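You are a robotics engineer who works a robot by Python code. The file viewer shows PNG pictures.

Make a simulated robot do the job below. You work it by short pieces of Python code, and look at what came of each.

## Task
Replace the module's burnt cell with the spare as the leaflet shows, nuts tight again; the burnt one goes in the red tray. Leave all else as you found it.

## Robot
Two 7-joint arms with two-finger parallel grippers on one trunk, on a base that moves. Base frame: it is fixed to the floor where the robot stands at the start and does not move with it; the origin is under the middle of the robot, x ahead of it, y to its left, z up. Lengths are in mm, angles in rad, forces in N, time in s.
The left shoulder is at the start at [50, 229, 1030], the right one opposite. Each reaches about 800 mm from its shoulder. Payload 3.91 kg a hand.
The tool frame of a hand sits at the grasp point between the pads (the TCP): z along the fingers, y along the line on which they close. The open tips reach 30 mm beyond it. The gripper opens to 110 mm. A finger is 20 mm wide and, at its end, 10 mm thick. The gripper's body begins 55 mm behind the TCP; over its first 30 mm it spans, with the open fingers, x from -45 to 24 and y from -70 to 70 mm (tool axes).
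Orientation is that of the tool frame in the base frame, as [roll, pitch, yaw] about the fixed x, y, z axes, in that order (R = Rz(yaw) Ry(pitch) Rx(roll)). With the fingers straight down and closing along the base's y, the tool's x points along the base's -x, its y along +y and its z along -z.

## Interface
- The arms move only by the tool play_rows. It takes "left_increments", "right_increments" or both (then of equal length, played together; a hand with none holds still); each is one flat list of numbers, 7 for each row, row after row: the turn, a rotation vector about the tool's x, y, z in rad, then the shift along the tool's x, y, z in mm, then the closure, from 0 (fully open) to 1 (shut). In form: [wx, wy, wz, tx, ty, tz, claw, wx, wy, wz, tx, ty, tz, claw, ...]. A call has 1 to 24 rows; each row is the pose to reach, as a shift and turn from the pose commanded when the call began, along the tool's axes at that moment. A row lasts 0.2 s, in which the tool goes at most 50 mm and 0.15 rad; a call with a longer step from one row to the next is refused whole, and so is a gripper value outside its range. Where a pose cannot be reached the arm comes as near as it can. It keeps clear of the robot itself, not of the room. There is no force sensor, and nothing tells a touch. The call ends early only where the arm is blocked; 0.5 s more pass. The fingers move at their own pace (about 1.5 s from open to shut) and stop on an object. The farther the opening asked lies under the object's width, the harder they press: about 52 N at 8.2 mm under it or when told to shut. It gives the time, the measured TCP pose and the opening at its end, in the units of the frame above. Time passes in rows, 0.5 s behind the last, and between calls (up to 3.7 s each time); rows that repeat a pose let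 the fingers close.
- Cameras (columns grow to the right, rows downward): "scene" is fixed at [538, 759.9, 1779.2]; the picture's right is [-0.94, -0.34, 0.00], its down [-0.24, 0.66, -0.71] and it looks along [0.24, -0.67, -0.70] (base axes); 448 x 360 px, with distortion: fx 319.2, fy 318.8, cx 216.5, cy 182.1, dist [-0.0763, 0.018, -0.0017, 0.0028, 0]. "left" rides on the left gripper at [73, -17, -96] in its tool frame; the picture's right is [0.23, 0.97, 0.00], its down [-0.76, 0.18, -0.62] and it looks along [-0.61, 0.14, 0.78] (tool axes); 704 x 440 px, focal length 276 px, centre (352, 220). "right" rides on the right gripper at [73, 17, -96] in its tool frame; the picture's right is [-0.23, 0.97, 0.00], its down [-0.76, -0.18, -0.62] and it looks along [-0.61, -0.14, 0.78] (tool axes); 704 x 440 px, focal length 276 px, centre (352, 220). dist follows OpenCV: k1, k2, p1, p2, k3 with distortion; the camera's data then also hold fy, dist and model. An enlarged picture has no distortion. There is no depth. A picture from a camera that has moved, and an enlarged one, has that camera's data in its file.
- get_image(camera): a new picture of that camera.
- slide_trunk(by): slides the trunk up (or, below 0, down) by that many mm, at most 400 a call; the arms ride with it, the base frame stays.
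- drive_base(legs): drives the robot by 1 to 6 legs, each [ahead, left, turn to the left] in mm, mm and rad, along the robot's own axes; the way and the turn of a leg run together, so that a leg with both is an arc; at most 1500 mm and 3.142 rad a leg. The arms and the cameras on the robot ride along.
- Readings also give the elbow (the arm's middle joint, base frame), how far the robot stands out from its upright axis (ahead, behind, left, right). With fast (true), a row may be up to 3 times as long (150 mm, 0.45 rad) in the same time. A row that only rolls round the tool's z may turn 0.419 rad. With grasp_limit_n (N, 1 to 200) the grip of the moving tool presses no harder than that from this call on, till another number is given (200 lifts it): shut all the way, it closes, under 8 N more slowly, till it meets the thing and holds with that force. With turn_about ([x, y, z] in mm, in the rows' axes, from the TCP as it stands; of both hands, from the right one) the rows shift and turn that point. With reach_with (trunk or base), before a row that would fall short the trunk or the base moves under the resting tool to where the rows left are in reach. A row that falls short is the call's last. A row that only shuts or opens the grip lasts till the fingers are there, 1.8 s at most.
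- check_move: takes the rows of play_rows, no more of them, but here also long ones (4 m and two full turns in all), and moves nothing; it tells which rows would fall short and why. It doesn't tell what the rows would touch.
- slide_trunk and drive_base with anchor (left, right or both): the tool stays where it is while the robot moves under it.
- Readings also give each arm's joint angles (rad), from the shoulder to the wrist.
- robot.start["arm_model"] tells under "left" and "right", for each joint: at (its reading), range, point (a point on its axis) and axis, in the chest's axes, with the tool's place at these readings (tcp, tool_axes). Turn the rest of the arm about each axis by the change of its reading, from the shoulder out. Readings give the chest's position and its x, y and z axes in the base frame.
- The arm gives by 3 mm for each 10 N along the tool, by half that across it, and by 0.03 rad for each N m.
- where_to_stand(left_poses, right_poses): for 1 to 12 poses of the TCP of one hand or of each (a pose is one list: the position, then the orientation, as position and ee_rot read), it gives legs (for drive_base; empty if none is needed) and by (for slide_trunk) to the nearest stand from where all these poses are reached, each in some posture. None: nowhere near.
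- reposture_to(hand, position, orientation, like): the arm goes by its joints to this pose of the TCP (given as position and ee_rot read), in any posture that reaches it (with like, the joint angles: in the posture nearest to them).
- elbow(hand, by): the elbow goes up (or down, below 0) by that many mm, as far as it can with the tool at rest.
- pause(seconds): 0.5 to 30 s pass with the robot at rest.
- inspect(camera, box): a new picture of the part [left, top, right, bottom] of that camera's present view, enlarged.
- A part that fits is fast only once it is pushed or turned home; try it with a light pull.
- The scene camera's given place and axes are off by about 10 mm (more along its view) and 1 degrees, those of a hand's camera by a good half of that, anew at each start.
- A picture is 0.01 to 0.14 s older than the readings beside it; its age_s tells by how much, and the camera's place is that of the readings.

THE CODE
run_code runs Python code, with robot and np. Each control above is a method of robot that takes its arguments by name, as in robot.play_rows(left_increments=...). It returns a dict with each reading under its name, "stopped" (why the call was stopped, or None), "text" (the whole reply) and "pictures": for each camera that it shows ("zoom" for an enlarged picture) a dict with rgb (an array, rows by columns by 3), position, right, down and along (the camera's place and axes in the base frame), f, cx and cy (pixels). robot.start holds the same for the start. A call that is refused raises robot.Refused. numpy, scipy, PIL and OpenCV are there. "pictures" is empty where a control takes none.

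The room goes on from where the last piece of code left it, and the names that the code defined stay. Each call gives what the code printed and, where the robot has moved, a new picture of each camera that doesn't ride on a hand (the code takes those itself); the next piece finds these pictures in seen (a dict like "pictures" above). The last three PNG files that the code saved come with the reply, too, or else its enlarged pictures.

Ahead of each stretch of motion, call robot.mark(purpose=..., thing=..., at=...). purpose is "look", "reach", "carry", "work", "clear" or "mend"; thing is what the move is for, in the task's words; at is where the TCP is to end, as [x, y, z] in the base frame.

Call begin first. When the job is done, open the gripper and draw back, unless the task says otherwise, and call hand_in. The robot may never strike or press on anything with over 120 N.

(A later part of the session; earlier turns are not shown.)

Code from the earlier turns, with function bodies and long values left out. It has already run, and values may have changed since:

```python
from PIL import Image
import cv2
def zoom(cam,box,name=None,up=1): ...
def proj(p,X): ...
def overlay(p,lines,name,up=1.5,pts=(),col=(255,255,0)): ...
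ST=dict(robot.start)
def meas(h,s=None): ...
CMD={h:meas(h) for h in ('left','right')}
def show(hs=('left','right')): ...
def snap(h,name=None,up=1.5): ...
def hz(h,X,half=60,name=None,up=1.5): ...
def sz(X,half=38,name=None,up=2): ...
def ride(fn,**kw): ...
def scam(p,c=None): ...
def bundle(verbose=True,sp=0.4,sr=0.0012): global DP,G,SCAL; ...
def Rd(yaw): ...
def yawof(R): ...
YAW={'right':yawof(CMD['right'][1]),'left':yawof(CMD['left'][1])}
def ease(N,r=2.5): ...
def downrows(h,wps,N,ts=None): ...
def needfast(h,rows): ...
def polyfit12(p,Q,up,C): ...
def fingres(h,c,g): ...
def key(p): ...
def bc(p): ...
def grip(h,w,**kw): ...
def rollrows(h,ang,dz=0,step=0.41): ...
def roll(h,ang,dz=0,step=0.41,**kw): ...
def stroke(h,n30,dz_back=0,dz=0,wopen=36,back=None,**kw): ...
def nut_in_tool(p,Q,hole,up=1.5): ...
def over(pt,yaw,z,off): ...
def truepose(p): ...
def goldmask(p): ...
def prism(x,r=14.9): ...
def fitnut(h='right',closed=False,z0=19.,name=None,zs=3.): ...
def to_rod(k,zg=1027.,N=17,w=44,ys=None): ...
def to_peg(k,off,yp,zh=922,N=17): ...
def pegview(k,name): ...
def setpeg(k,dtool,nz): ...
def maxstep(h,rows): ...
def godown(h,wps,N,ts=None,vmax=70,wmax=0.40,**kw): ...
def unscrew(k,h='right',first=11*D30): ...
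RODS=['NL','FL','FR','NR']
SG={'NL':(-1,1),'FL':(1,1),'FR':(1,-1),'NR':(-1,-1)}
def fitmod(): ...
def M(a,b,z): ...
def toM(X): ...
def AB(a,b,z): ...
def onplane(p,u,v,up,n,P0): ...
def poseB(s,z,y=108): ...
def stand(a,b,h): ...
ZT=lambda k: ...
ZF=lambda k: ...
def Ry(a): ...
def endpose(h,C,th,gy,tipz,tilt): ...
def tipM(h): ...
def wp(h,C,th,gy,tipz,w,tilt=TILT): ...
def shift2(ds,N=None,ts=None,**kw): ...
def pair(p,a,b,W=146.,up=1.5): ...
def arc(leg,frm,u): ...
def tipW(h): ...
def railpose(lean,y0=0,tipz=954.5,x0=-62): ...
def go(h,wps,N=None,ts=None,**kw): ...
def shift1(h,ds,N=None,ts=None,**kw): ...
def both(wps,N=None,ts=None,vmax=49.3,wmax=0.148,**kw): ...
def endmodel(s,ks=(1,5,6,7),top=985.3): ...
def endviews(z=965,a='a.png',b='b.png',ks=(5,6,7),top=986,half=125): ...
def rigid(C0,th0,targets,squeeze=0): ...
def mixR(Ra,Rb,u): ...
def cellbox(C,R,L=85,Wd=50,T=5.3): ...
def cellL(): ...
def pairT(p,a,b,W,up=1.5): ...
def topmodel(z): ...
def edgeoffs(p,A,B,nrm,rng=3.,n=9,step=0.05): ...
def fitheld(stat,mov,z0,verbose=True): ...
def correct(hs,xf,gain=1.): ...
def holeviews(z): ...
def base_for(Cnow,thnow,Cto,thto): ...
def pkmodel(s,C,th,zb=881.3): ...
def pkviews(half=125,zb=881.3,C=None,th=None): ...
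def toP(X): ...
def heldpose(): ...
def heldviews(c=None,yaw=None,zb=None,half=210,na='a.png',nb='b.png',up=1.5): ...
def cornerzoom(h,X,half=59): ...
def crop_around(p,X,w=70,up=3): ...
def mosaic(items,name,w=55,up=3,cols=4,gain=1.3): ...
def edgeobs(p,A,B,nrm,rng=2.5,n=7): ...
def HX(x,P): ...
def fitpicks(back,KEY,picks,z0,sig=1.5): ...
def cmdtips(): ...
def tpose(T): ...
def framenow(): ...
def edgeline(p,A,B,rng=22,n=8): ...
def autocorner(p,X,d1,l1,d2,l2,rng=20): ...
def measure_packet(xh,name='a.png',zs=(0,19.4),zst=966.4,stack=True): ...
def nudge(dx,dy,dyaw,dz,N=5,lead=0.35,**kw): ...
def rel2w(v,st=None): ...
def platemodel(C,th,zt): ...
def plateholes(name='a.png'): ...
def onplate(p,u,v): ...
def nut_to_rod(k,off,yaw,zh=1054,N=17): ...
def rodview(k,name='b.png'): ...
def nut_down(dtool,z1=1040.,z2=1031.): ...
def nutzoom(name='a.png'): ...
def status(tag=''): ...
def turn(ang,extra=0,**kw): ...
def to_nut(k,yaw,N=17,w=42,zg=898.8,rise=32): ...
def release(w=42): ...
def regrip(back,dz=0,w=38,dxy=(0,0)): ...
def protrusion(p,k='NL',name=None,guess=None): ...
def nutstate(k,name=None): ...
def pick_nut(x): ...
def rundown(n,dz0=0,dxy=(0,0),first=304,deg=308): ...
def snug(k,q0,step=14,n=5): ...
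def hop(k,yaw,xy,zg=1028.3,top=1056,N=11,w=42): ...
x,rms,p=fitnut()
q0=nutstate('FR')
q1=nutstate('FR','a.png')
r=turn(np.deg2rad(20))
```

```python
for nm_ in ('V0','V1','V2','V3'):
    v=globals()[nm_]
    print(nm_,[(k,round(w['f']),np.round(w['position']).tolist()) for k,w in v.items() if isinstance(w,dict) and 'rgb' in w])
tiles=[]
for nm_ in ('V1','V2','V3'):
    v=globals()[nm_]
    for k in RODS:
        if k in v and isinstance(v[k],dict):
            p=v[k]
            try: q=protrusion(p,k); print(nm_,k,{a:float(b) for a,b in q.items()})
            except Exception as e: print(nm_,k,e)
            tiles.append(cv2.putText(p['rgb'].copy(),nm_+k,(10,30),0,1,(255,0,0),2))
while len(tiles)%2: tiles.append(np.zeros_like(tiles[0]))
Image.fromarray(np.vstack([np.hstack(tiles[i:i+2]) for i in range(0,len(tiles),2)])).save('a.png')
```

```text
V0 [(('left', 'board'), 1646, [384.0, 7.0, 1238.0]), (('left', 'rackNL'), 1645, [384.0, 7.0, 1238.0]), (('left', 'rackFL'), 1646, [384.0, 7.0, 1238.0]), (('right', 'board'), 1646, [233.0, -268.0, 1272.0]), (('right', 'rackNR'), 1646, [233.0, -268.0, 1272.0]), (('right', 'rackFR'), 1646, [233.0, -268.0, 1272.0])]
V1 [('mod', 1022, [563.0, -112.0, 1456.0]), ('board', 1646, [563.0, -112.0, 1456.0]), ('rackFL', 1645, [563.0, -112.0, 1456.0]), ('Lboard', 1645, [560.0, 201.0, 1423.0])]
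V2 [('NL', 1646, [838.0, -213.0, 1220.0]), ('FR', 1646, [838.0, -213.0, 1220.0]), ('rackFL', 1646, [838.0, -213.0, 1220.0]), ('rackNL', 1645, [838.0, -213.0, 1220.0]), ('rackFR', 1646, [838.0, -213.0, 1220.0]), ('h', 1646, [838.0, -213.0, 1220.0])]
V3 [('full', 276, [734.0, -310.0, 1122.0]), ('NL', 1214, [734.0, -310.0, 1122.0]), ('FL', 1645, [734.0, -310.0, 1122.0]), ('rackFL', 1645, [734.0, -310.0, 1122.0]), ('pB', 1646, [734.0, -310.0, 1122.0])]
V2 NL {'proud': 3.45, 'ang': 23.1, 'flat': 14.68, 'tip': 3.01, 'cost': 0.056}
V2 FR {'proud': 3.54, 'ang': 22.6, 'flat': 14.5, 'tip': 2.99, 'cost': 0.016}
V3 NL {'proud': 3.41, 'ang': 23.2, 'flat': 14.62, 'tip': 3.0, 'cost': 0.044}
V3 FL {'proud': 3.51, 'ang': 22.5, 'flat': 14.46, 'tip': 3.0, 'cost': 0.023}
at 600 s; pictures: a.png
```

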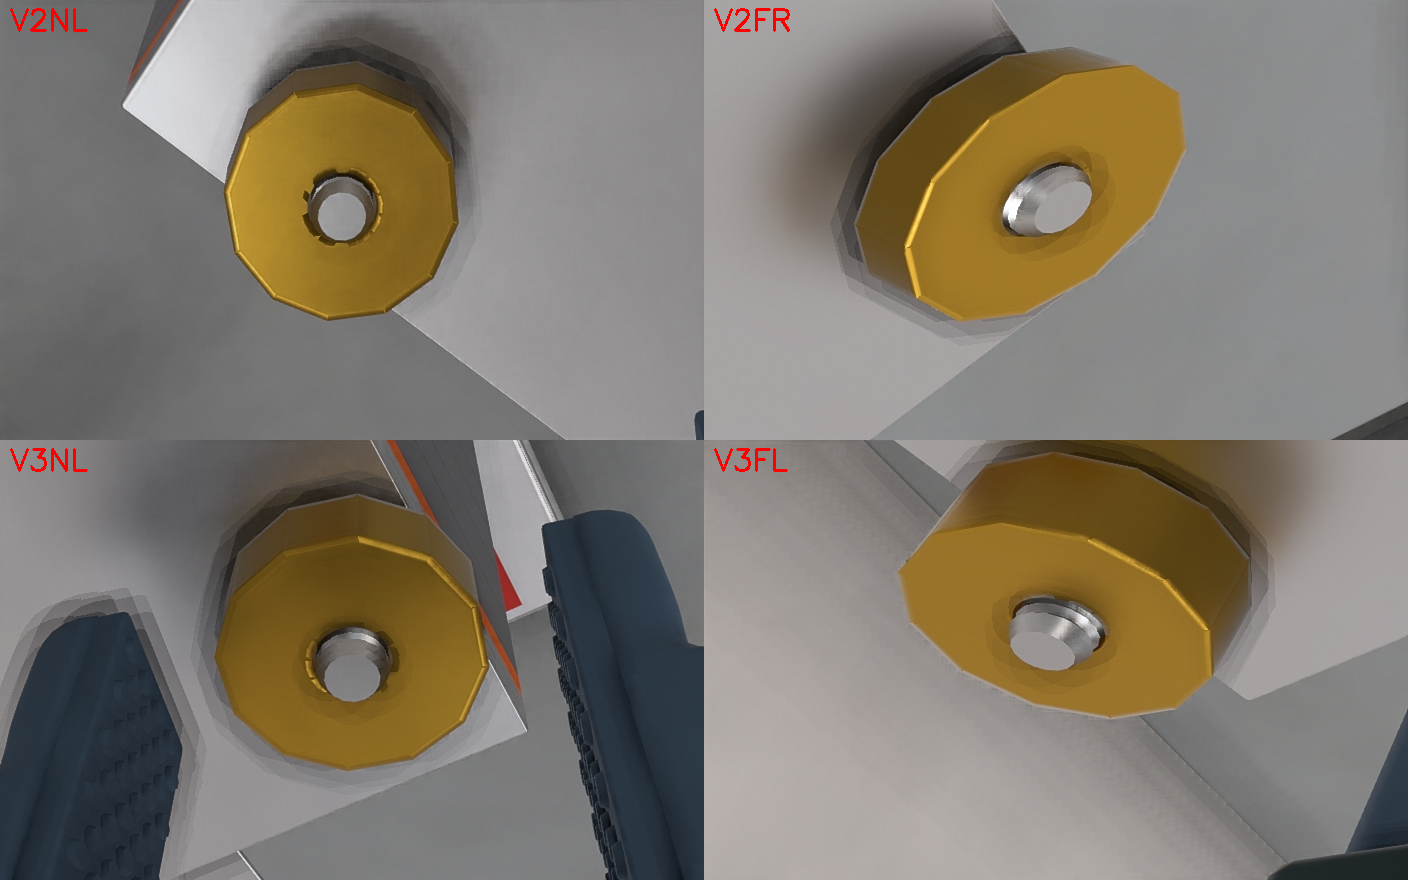

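```python
r=turn(np.deg2rad(9)); q4=nutstate('FR','a.png')
```

```text
turn t 600.3 z 1028.2 open 28.9 err [ 0.6 -1.1 -0.4] mrad [ 2.  7. 12.] q1 1.13 q7 2.71 elbow z 1210.5 yaw -5.80
{'proud': 3.53, 'ang': 14.8, 'flat': 14.48, 'tip': 2.97, 'cost': 0.078, 'phase': 13.8}
at 600 s; pictures: scene, a.png
```

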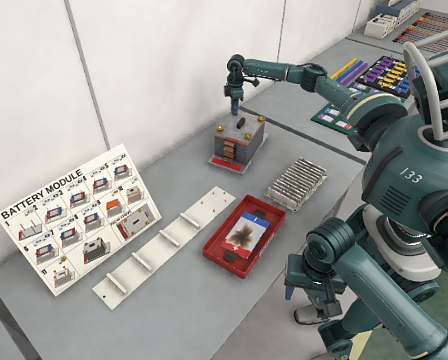

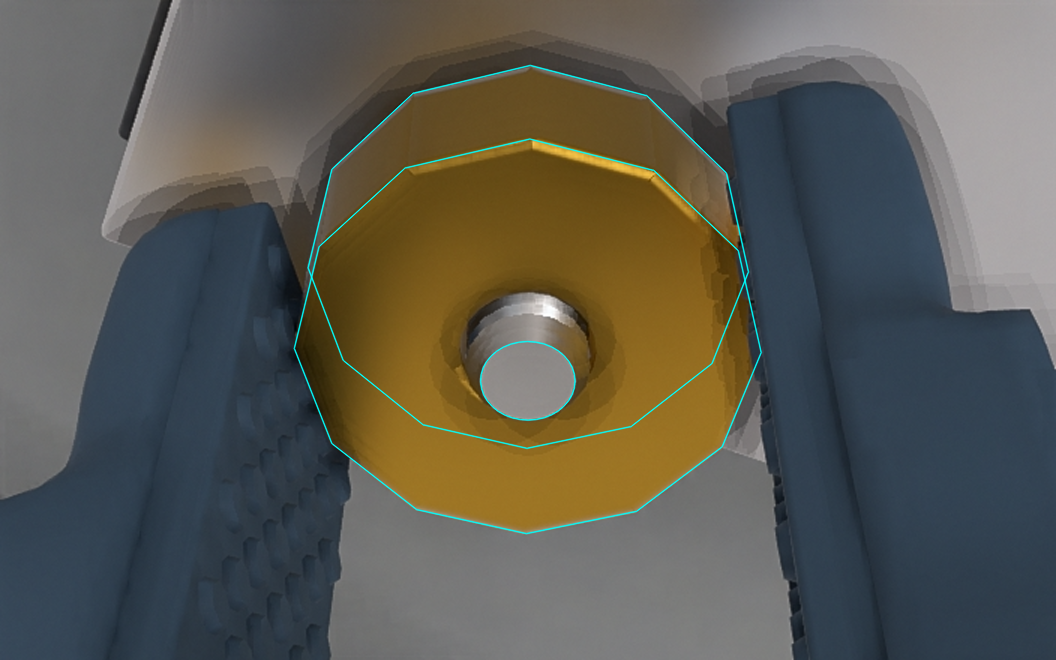

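```python
robot.mark(purpose='clear',thing='second nut',at=[880.6,-404.8,1050.0])
release(); q=nutstate('FR')
robot.mark(purpose='reach',thing='third nut',at=[897.0,-266.3,1028.0])
r=hop('FL',np.deg2rad(22.6-210),np.array([897.0,-266.3]),zg=1029,N=12); print(r['stopped']); status()
q0=nutstate('FL','a.png'); x,rms,p=fitnut(); print(x,rms)
if not r['stopped'] and np.hypot(*x[:2])<3:
    robot.mark(purpose='work',thing='third nut',at=[897.0,-266.3,1027.5])
    r=grip('right',0); status('grip'); q0=nutstate('FL')
    q=snug('FL',q0,step=20,n=5)
```

```text
{'proud': 3.48, 'ang': 14.9, 'flat': 14.43, 'tip': 2.96, 'cost': 0.058, 'phase': 13.3}
None
 t 605.5 z 1027.7 open 41.6 err [ 0.4  1.  -1.3] mrad [1. 1. 3.] q1 1.17 q7 0.54 elbow z 1194.1 yaw -3.27
{'proud': 3.25, 'ang': 0.6, 'flat': 14.16, 'tip': 2.95, 'cost': 0.113, 'phase': 22.2}
[ 0.6  0.  20.9  0.4] 1.6367887086123274
grip t 606.3 z 1027.6 open 29.0 err [ 0.4  1.  -1.4] mrad [1. 1. 3.] q1 1.17 q7 0.54 elbow z 1194.1 yaw -3.27
{'proud': 3.52, 'ang': 0.6, 'flat': 14.43, 'tip': 2.97, 'cost': 0.106, 'phase': 22.2}
turn t 607.2 z 1027.6 open 27.0 err [ 0.2  1.3 -1.3] mrad [ 3.  2. 25.] q1 1.16 q7 0.87 elbow z 1190.4 yaw -3.62
{'proud': 3.49, 'ang': 28.9, 'flat': 14.44, 'tip': 2.97, 'cost': 0.048, 'phase': 5.1}
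   nut turned 1.7 of 20
at 607 s; pictures: scene, a.png
```

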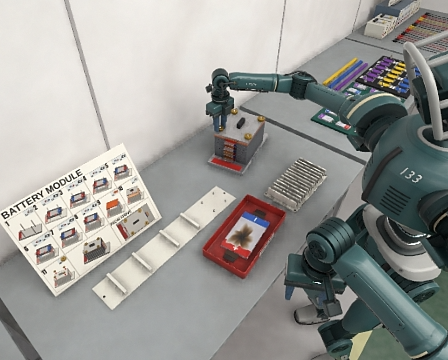

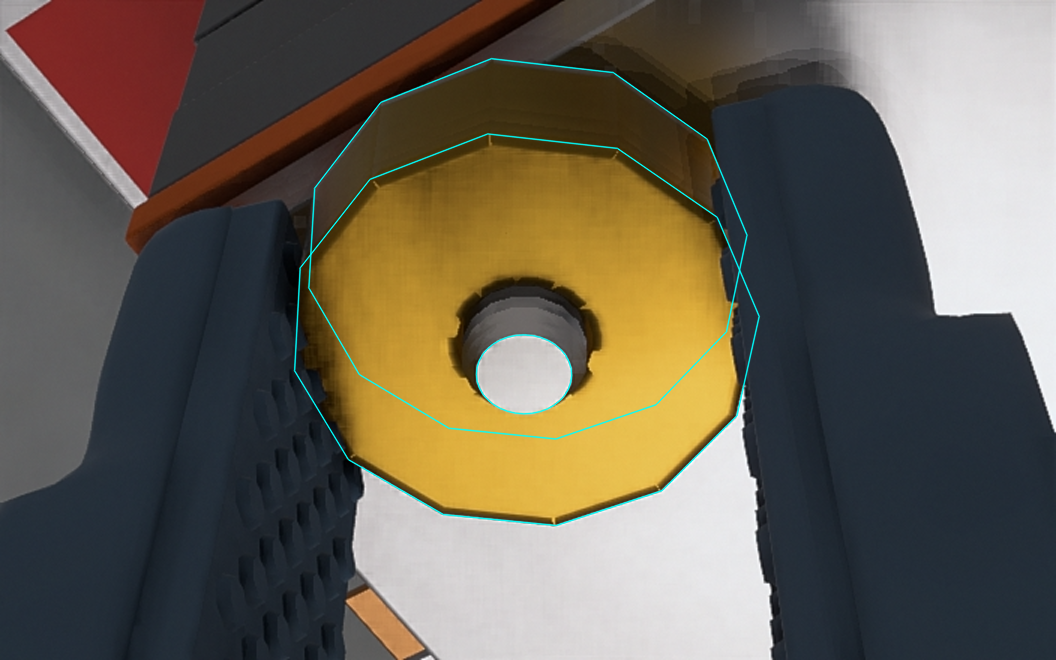

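```python
robot.mark(purpose='clear',thing='third nut',at=[897.0,-266.3,1050.0])
release(); q=nutstate('FL')
robot.mark(purpose='reach',thing='fourth nut',at=[758.4,-390.3,1028.0])
r=hop('NR',np.deg2rad(17.5-240),np.array([758.4,-390.3]),zg=1028.8,top=1060,N=12); print(r['stopped']); status()
q0=nutstate('NR','b.png'); x,rms,p=fitnut(); print(x,rms)
if not r['stopped'] and np.hypot(*x[:2])<3.5:
    robot.mark(purpose='work',thing='fourth nut',at=[758.4,-390.3,1027.5])
    r=grip('right',0); status('grip'); q0=nutstate('NR')
    q=snug('NR',q0,step=20,n=4)
```

```text
{'proud': 3.58, 'ang': 29.1, 'flat': 14.54, 'tip': 2.98, 'cost': 0.093, 'phase': 3.5}
None
 t 610.6 z 1025.8 open 41.7 err [ 0.1  0.1 -3. ] mrad [3. 6. 4.] q1 1.08 q7 1.05 elbow z 1267.4 yaw -3.88
{'proud': 4.1, 'ang': 25.6, 'flat': 14.13, 'tip': 2.95, 'cost': 0.068, 'phase': 22.1}
[ 4.4  1.8 13.4 -0.1] 15.309257076496523
at 611 s; pictures: scene, b.png
```

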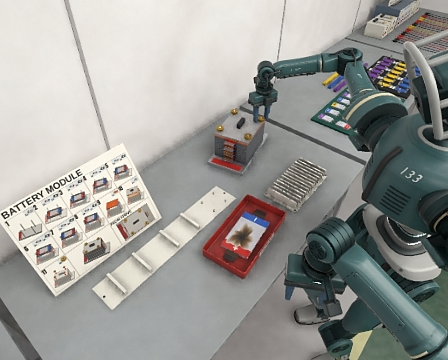

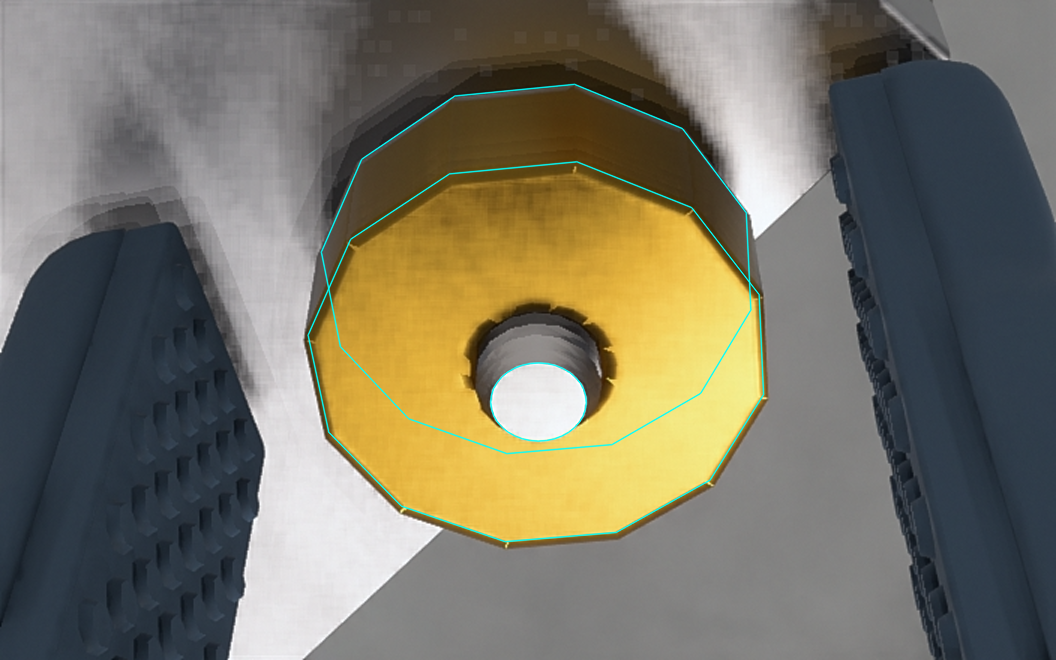

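```python
robot.mark(purpose='work',thing='fourth nut',at=[758.4,-390.3,1027.5])
r=grip('right',0); status('grip'); q0=nutstate('NR')
q=snug('NR',q0,step=20,n=4)
```

```text
grip t 611.3 z 1025.8 open 27.0 err [-0.3  0.  -3. ] mrad [1. 5. 4.] q1 1.08 q7 1.05 elbow z 1267.4 yaw -3.88
{'proud': 3.61, 'ang': 25.1, 'flat': 14.43, 'tip': 2.97, 'cost': 0.056, 'phase': 22.6}
turn t 612.6 z 1027.2 open 28.0 err [-0.3 -0.1 -1.5] mrad [ 4.  6. 17.] q1 1.06 q7 1.38 elbow z 1268.8 yaw -4.23
{'proud': 3.77, 'ang': 14.8, 'flat': 14.64, 'tip': 3.01, 'cost': 0.023, 'phase': 13.7}
   nut turned 10.3 of 20
turn t 613.4 z 1026.4 open 28.8 err [-0.4 -1.7 -2.3] mrad [-2. -1.  6.] q1 1.03 q7 1.74 elbow z 1273.0 yaw -4.58
{'proud': 3.66, 'ang': 13.9, 'flat': 14.41, 'tip': 2.96, 'cost': 0.04, 'phase': 23.9}
   nut turned 0.9 of 20
at 613 s; pictures: scene, a.png
```

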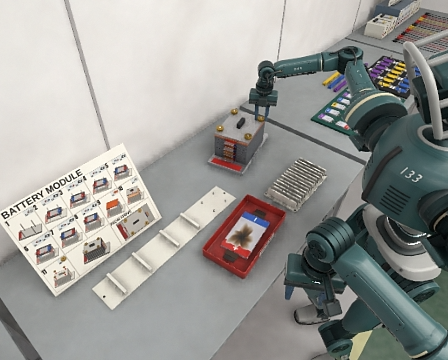

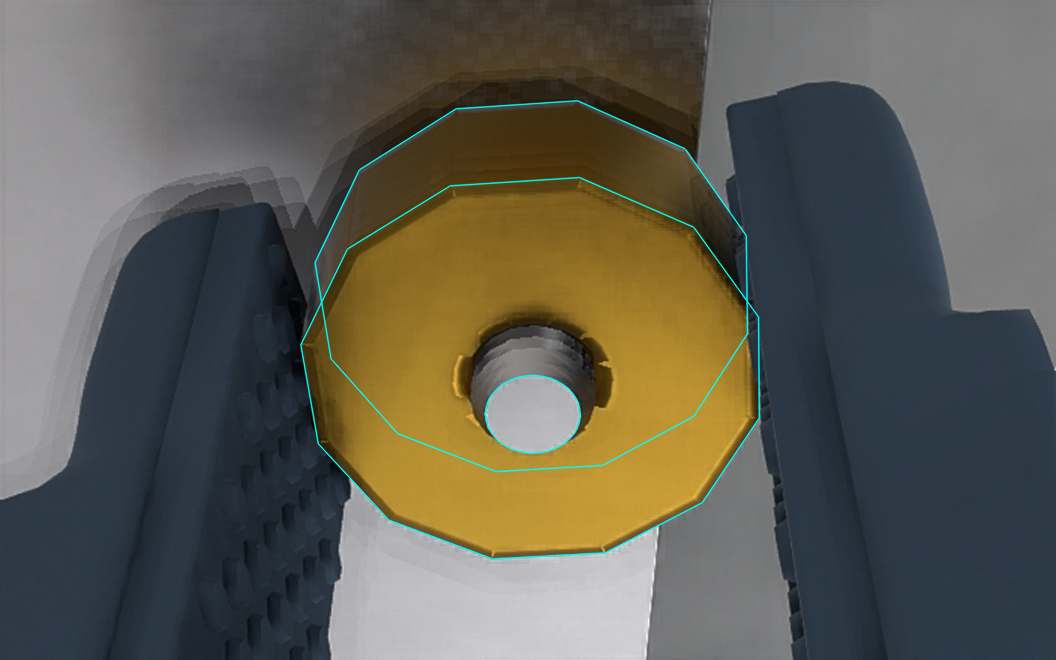

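```python
robot.mark(purpose='clear',thing='module',at=[660.0,-430.0,1170.0])
release()
p0=CMD['right'][0]; y=YAW['right']
r=godown('right',[(p0+[0,0,35],y,44),(np.array([730,-402,1125.]),y-0.2,75),(np.array([660,-430,1170.]),y-0.55,100)],11,[1.8,2,2.2],vmax=49,wmax=0.14); print(r['stopped']); show()
pr=snap('right','a.png',2)
tiles=[]
for k in RODS:
    p=hz('right',M(SG[k][0]*61.9,SG[k][1]*70,1005),59)
    try: print(k,{a:float(b) for a,b in protrusion(p,k).items()})
    except Exception as e: print(k,e)
    tiles.append(cv2.putText(p['rgb'].copy(),k,(10,30),0,1,(255,0,0),2))
Image.fromarray(np.vstack([np.hstack(tiles[:2]),np.hstack(tiles[2:])])).save('b.png')
ps=sz(M(0,0,950),38); pc=scam(ps)
overlay(pc,topmodel(994)[:1],'c.png',up=2.5,col=(0,255,255))
```

```text
None
left [ 468.9  397.5 1132. ] [-3.142, 0.001, 1.724] open 59.5 err [-4.4 -2.9  0.3] mrad [-1.6 -2.9  5. ] q [1.67, 0.96, -1.39, 2.01, -1.4, 1.79, 2.29]
right [ 660.3 -430.2 1167.8] [-3.138, 0.0, -1.992] open 99.7 err [ 0.3 -0.2 -2.2] mrad [-1.5 -3.3 -2.1] q [1.17, 2.23, -1.02, 1.84, -1.28, 1.72, 2.19]
t 617.5 base [230.8, 11.6, 0.497] chest [227.8, 9.3, 1230.5]
NL {'proud': 3.39, 'ang': 6.9, 'flat': 14.44, 'tip': 3.0, 'cost': 0.039}
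FL {'proud': 3.04, 'ang': 15.6, 'flat': 14.51, 'tip': 3.02, 'cost': 0.03}
FR {'proud': -0.53, 'ang': 27.9, 'flat': 14.38, 'tip': 3.06, 'cost': 0.134}
NR {'proud': 3.68, 'ang': 13.6, 'flat': 14.34, 'tip': 2.98, 'cost': 0.093}
at 618 s; pictures: scene, a.png, b.png, c.png
```

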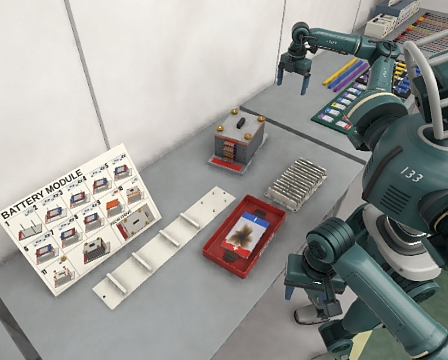

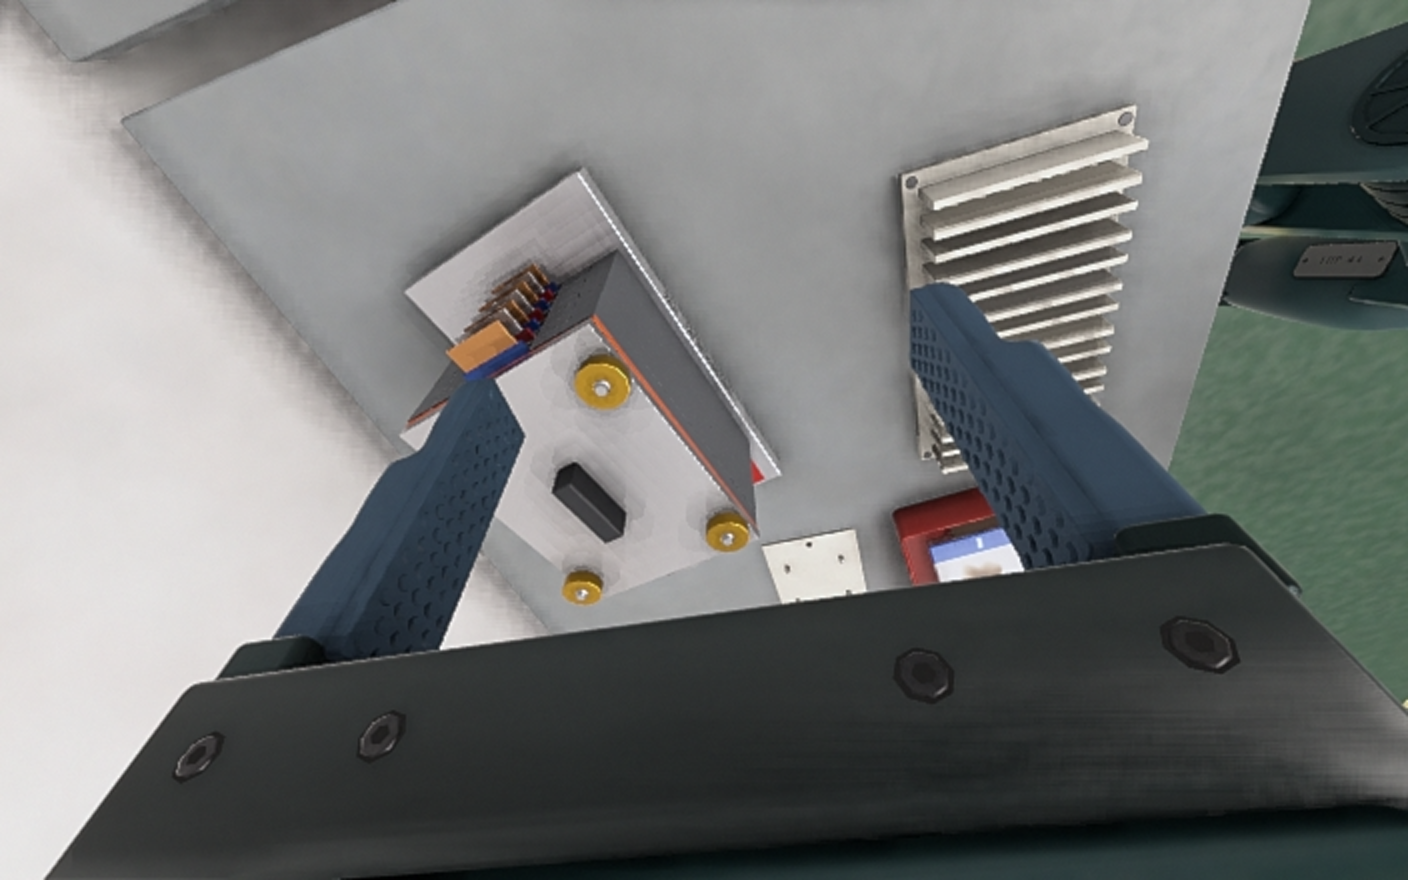

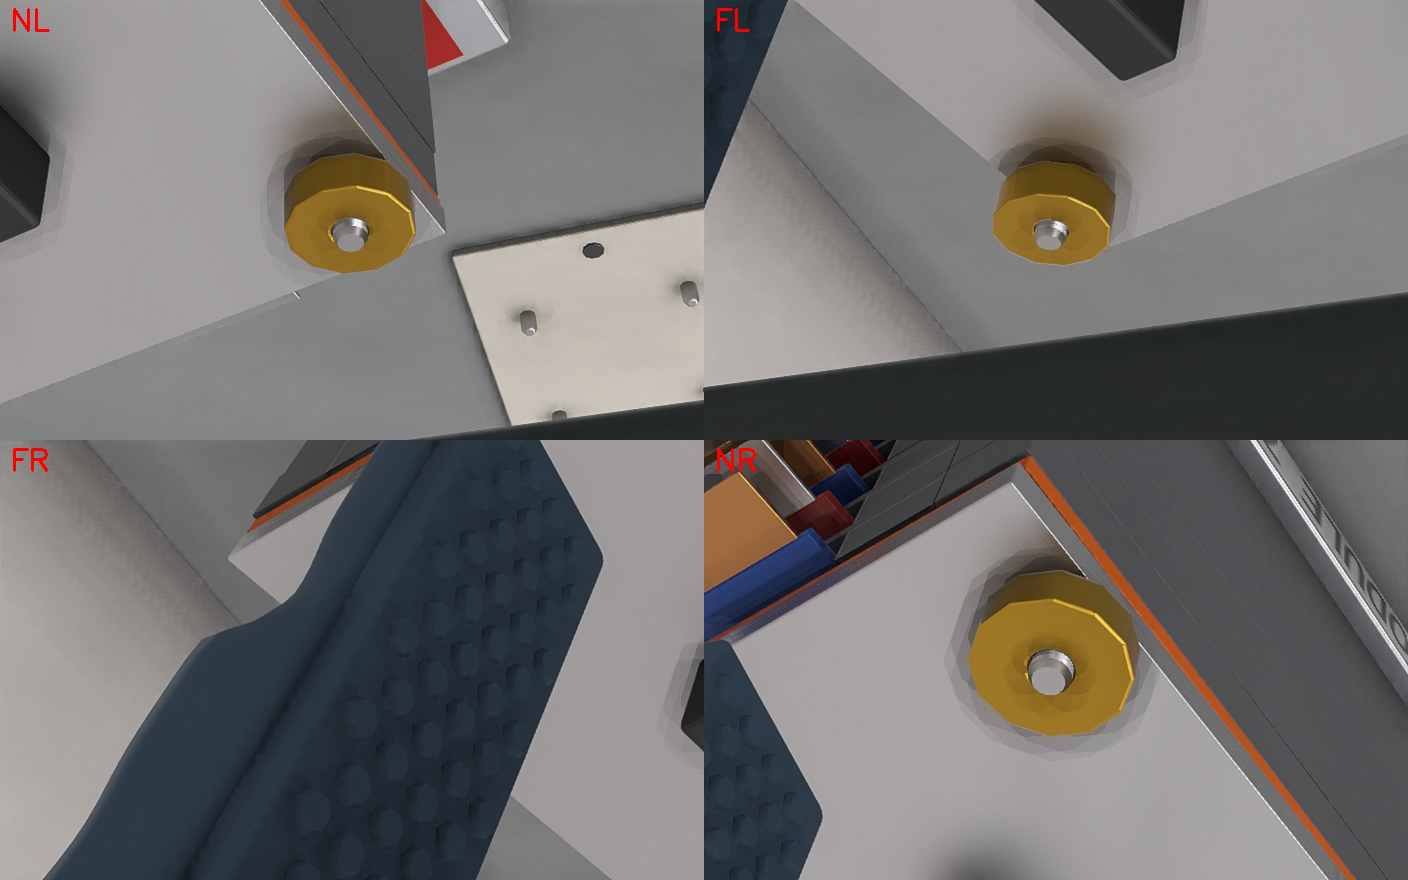

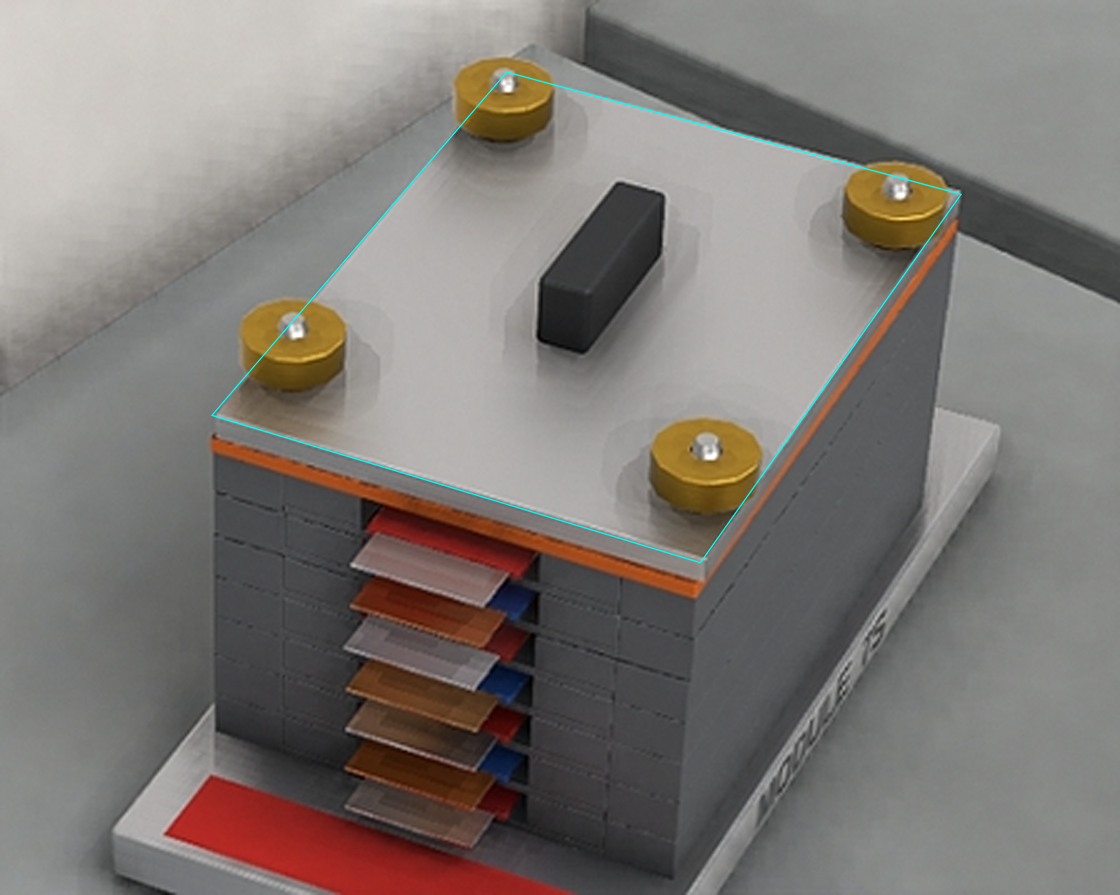

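```python
tiles=[]
for k in ('NL','FL','NR'):
    c0=M(SG[k][0]*61.9,SG[k][1]*70,1005)
    p=hz('right',c0,59); u,v=proj(p,c0); u0,v0=int(u-100),int(v-80)
    q=protrusion(p,k,name='t.png'); print(k,{a:float(b) for a,b in q.items()})
    ov=np.array(Image.open('t.png'))[int(v0*1.5):int((v0+160)*1.5),int(u0*1.5):int((u0+200)*1.5)]
    raw=p['rgb'][v0:v0+160,u0:u0+200]
    tiles.append(np.hstack([cv2.resize(raw,(600,480),interpolation=cv2.INTER_CUBIC),cv2.resize(ov,(600,480),interpolation=cv2.INTER_CUBIC)]))
Image.fromarray(np.vstack(tiles)).save('a.png')
```

```text
NL {'proud': 3.4, 'ang': 7.1, 'flat': 14.42, 'tip': 2.99, 'cost': 0.038}
FL {'proud': 3.75, 'ang': 30.0, 'flat': 14.3, 'tip': 3.01, 'cost': 0.03}
NR {'proud': 3.68, 'ang': 13.5, 'flat': 14.34, 'tip': 2.98, 'cost': 0.098}
at 618 s; pictures: t.png, a.png
```

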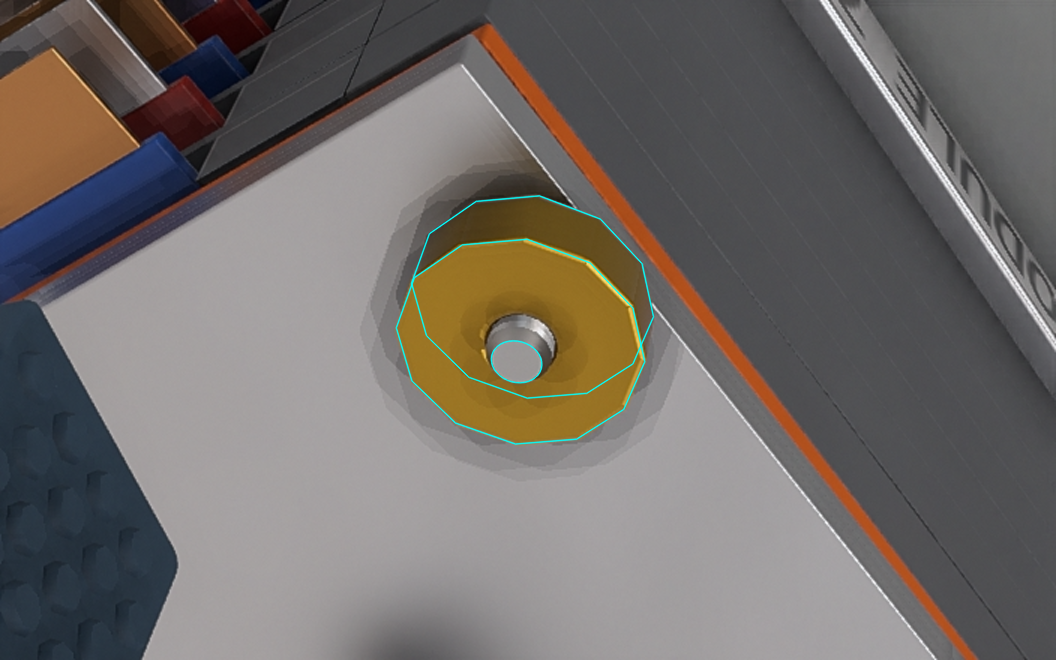

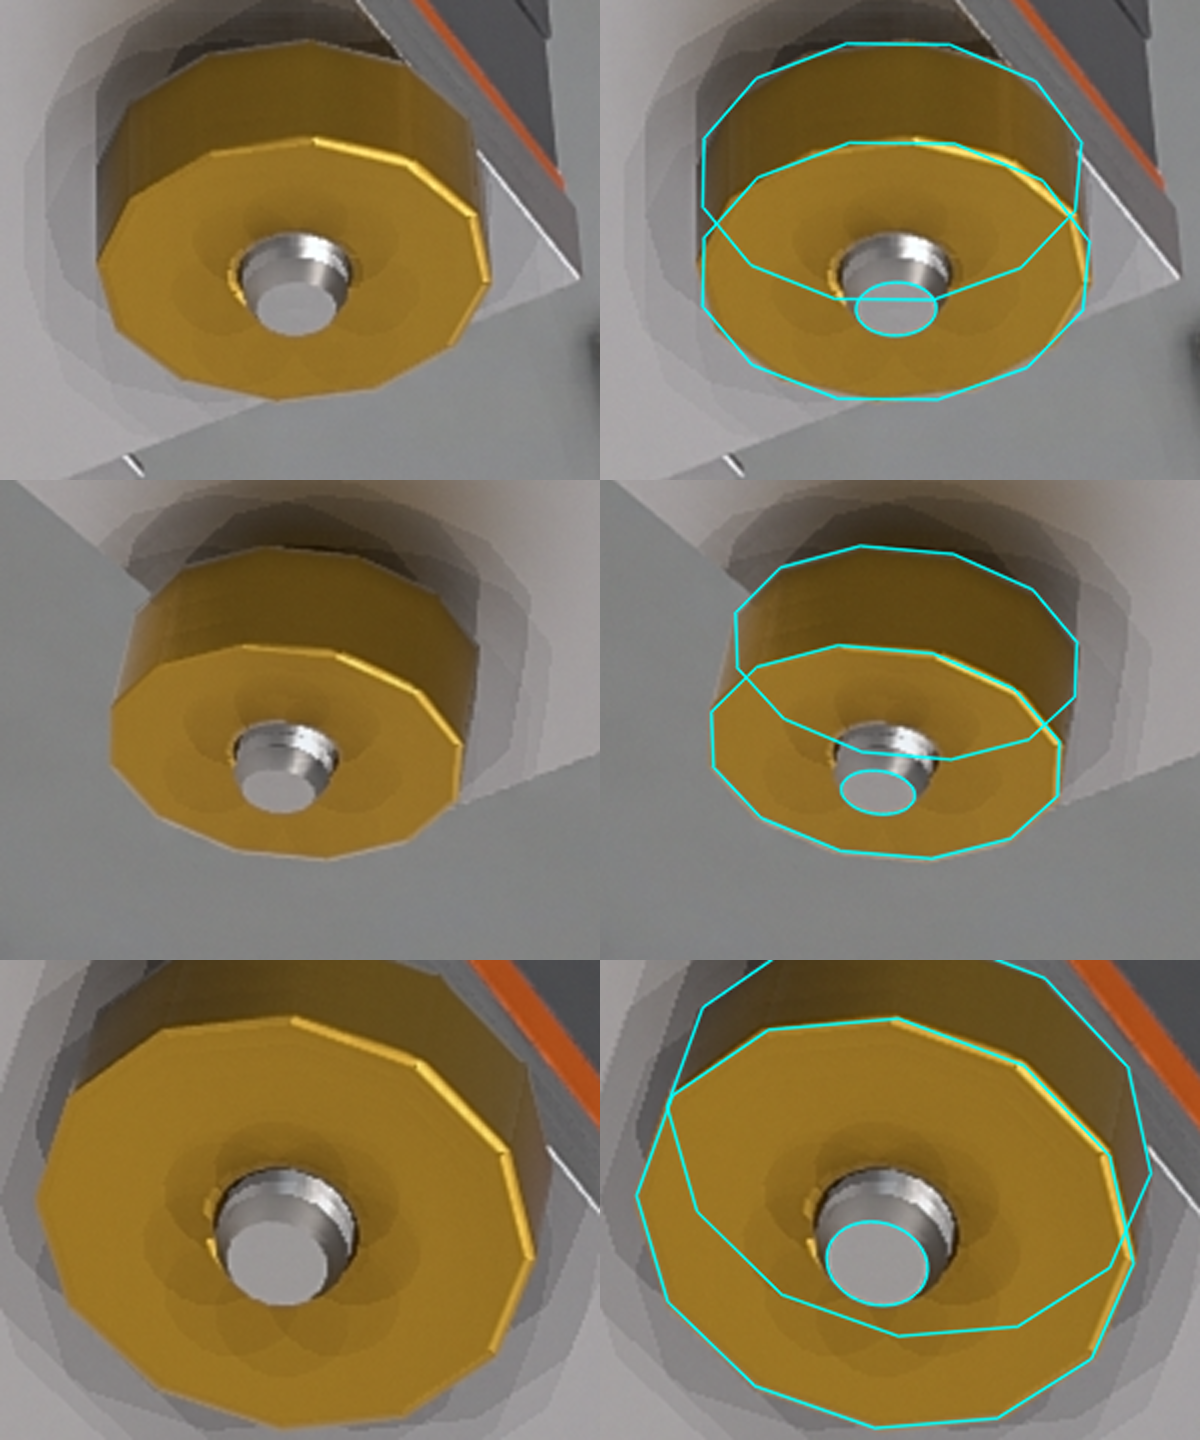

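```python
s0=robot.start['pictures']['scene']['rgb']; s1=robot.get_image(camera='scene')['pictures']['scene']['rgb']
Image.fromarray(cv2.resize(np.hstack([s0,s1]),None,fx=1.6,fy=1.6,interpolation=cv2.INTER_CUBIC)).save('a.png')
p=zoom('scene',[185,150,335,285],'b.png',2.2)
print(ST['left_opening'],ST['right_opening'])
```

```text
59.5 99.7
at 618 s; pictures: a.png, b.png
```

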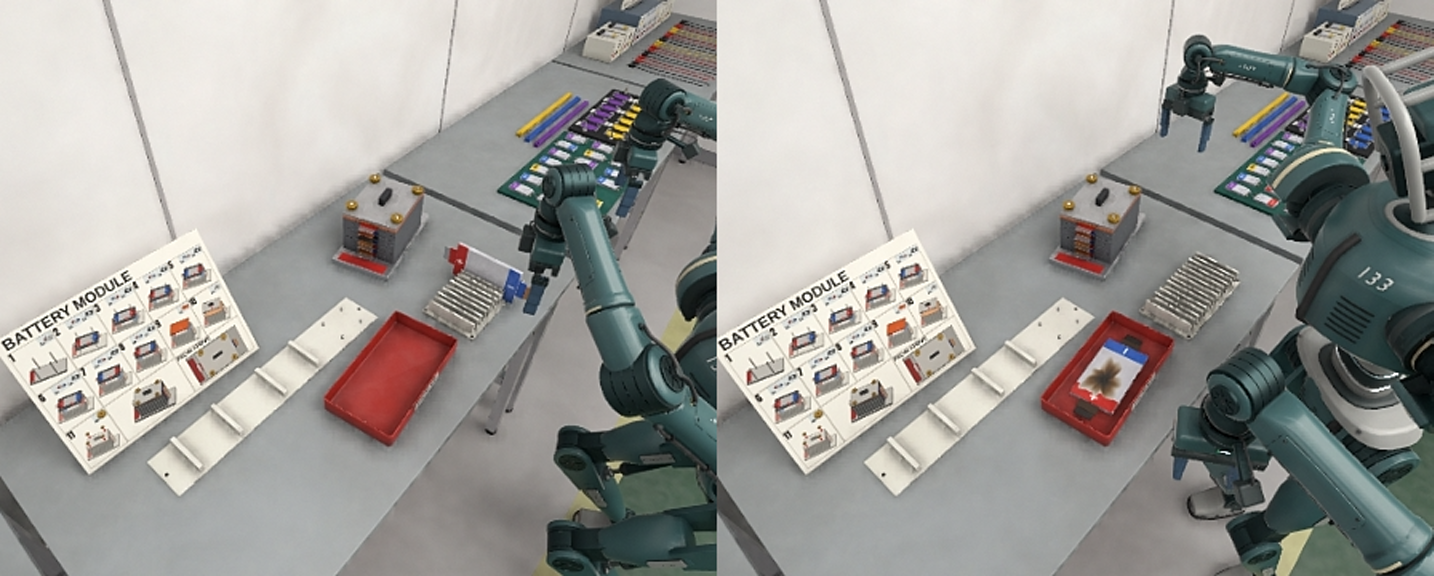

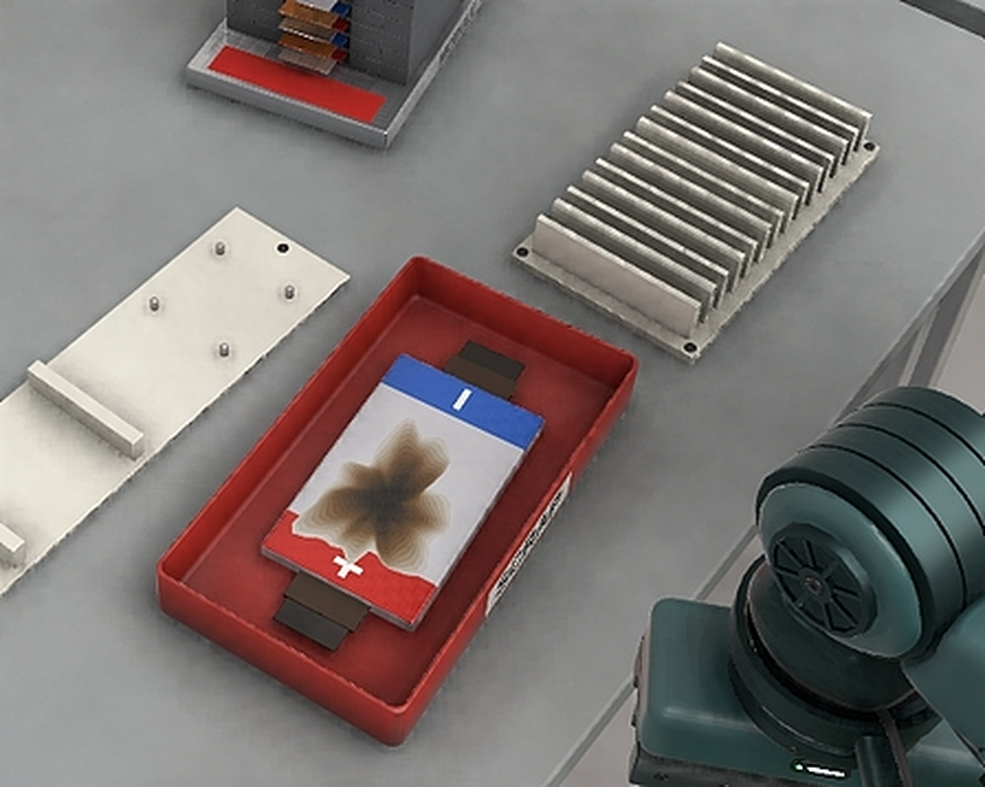

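Request:
hand_in()

```text
Handed in.
```

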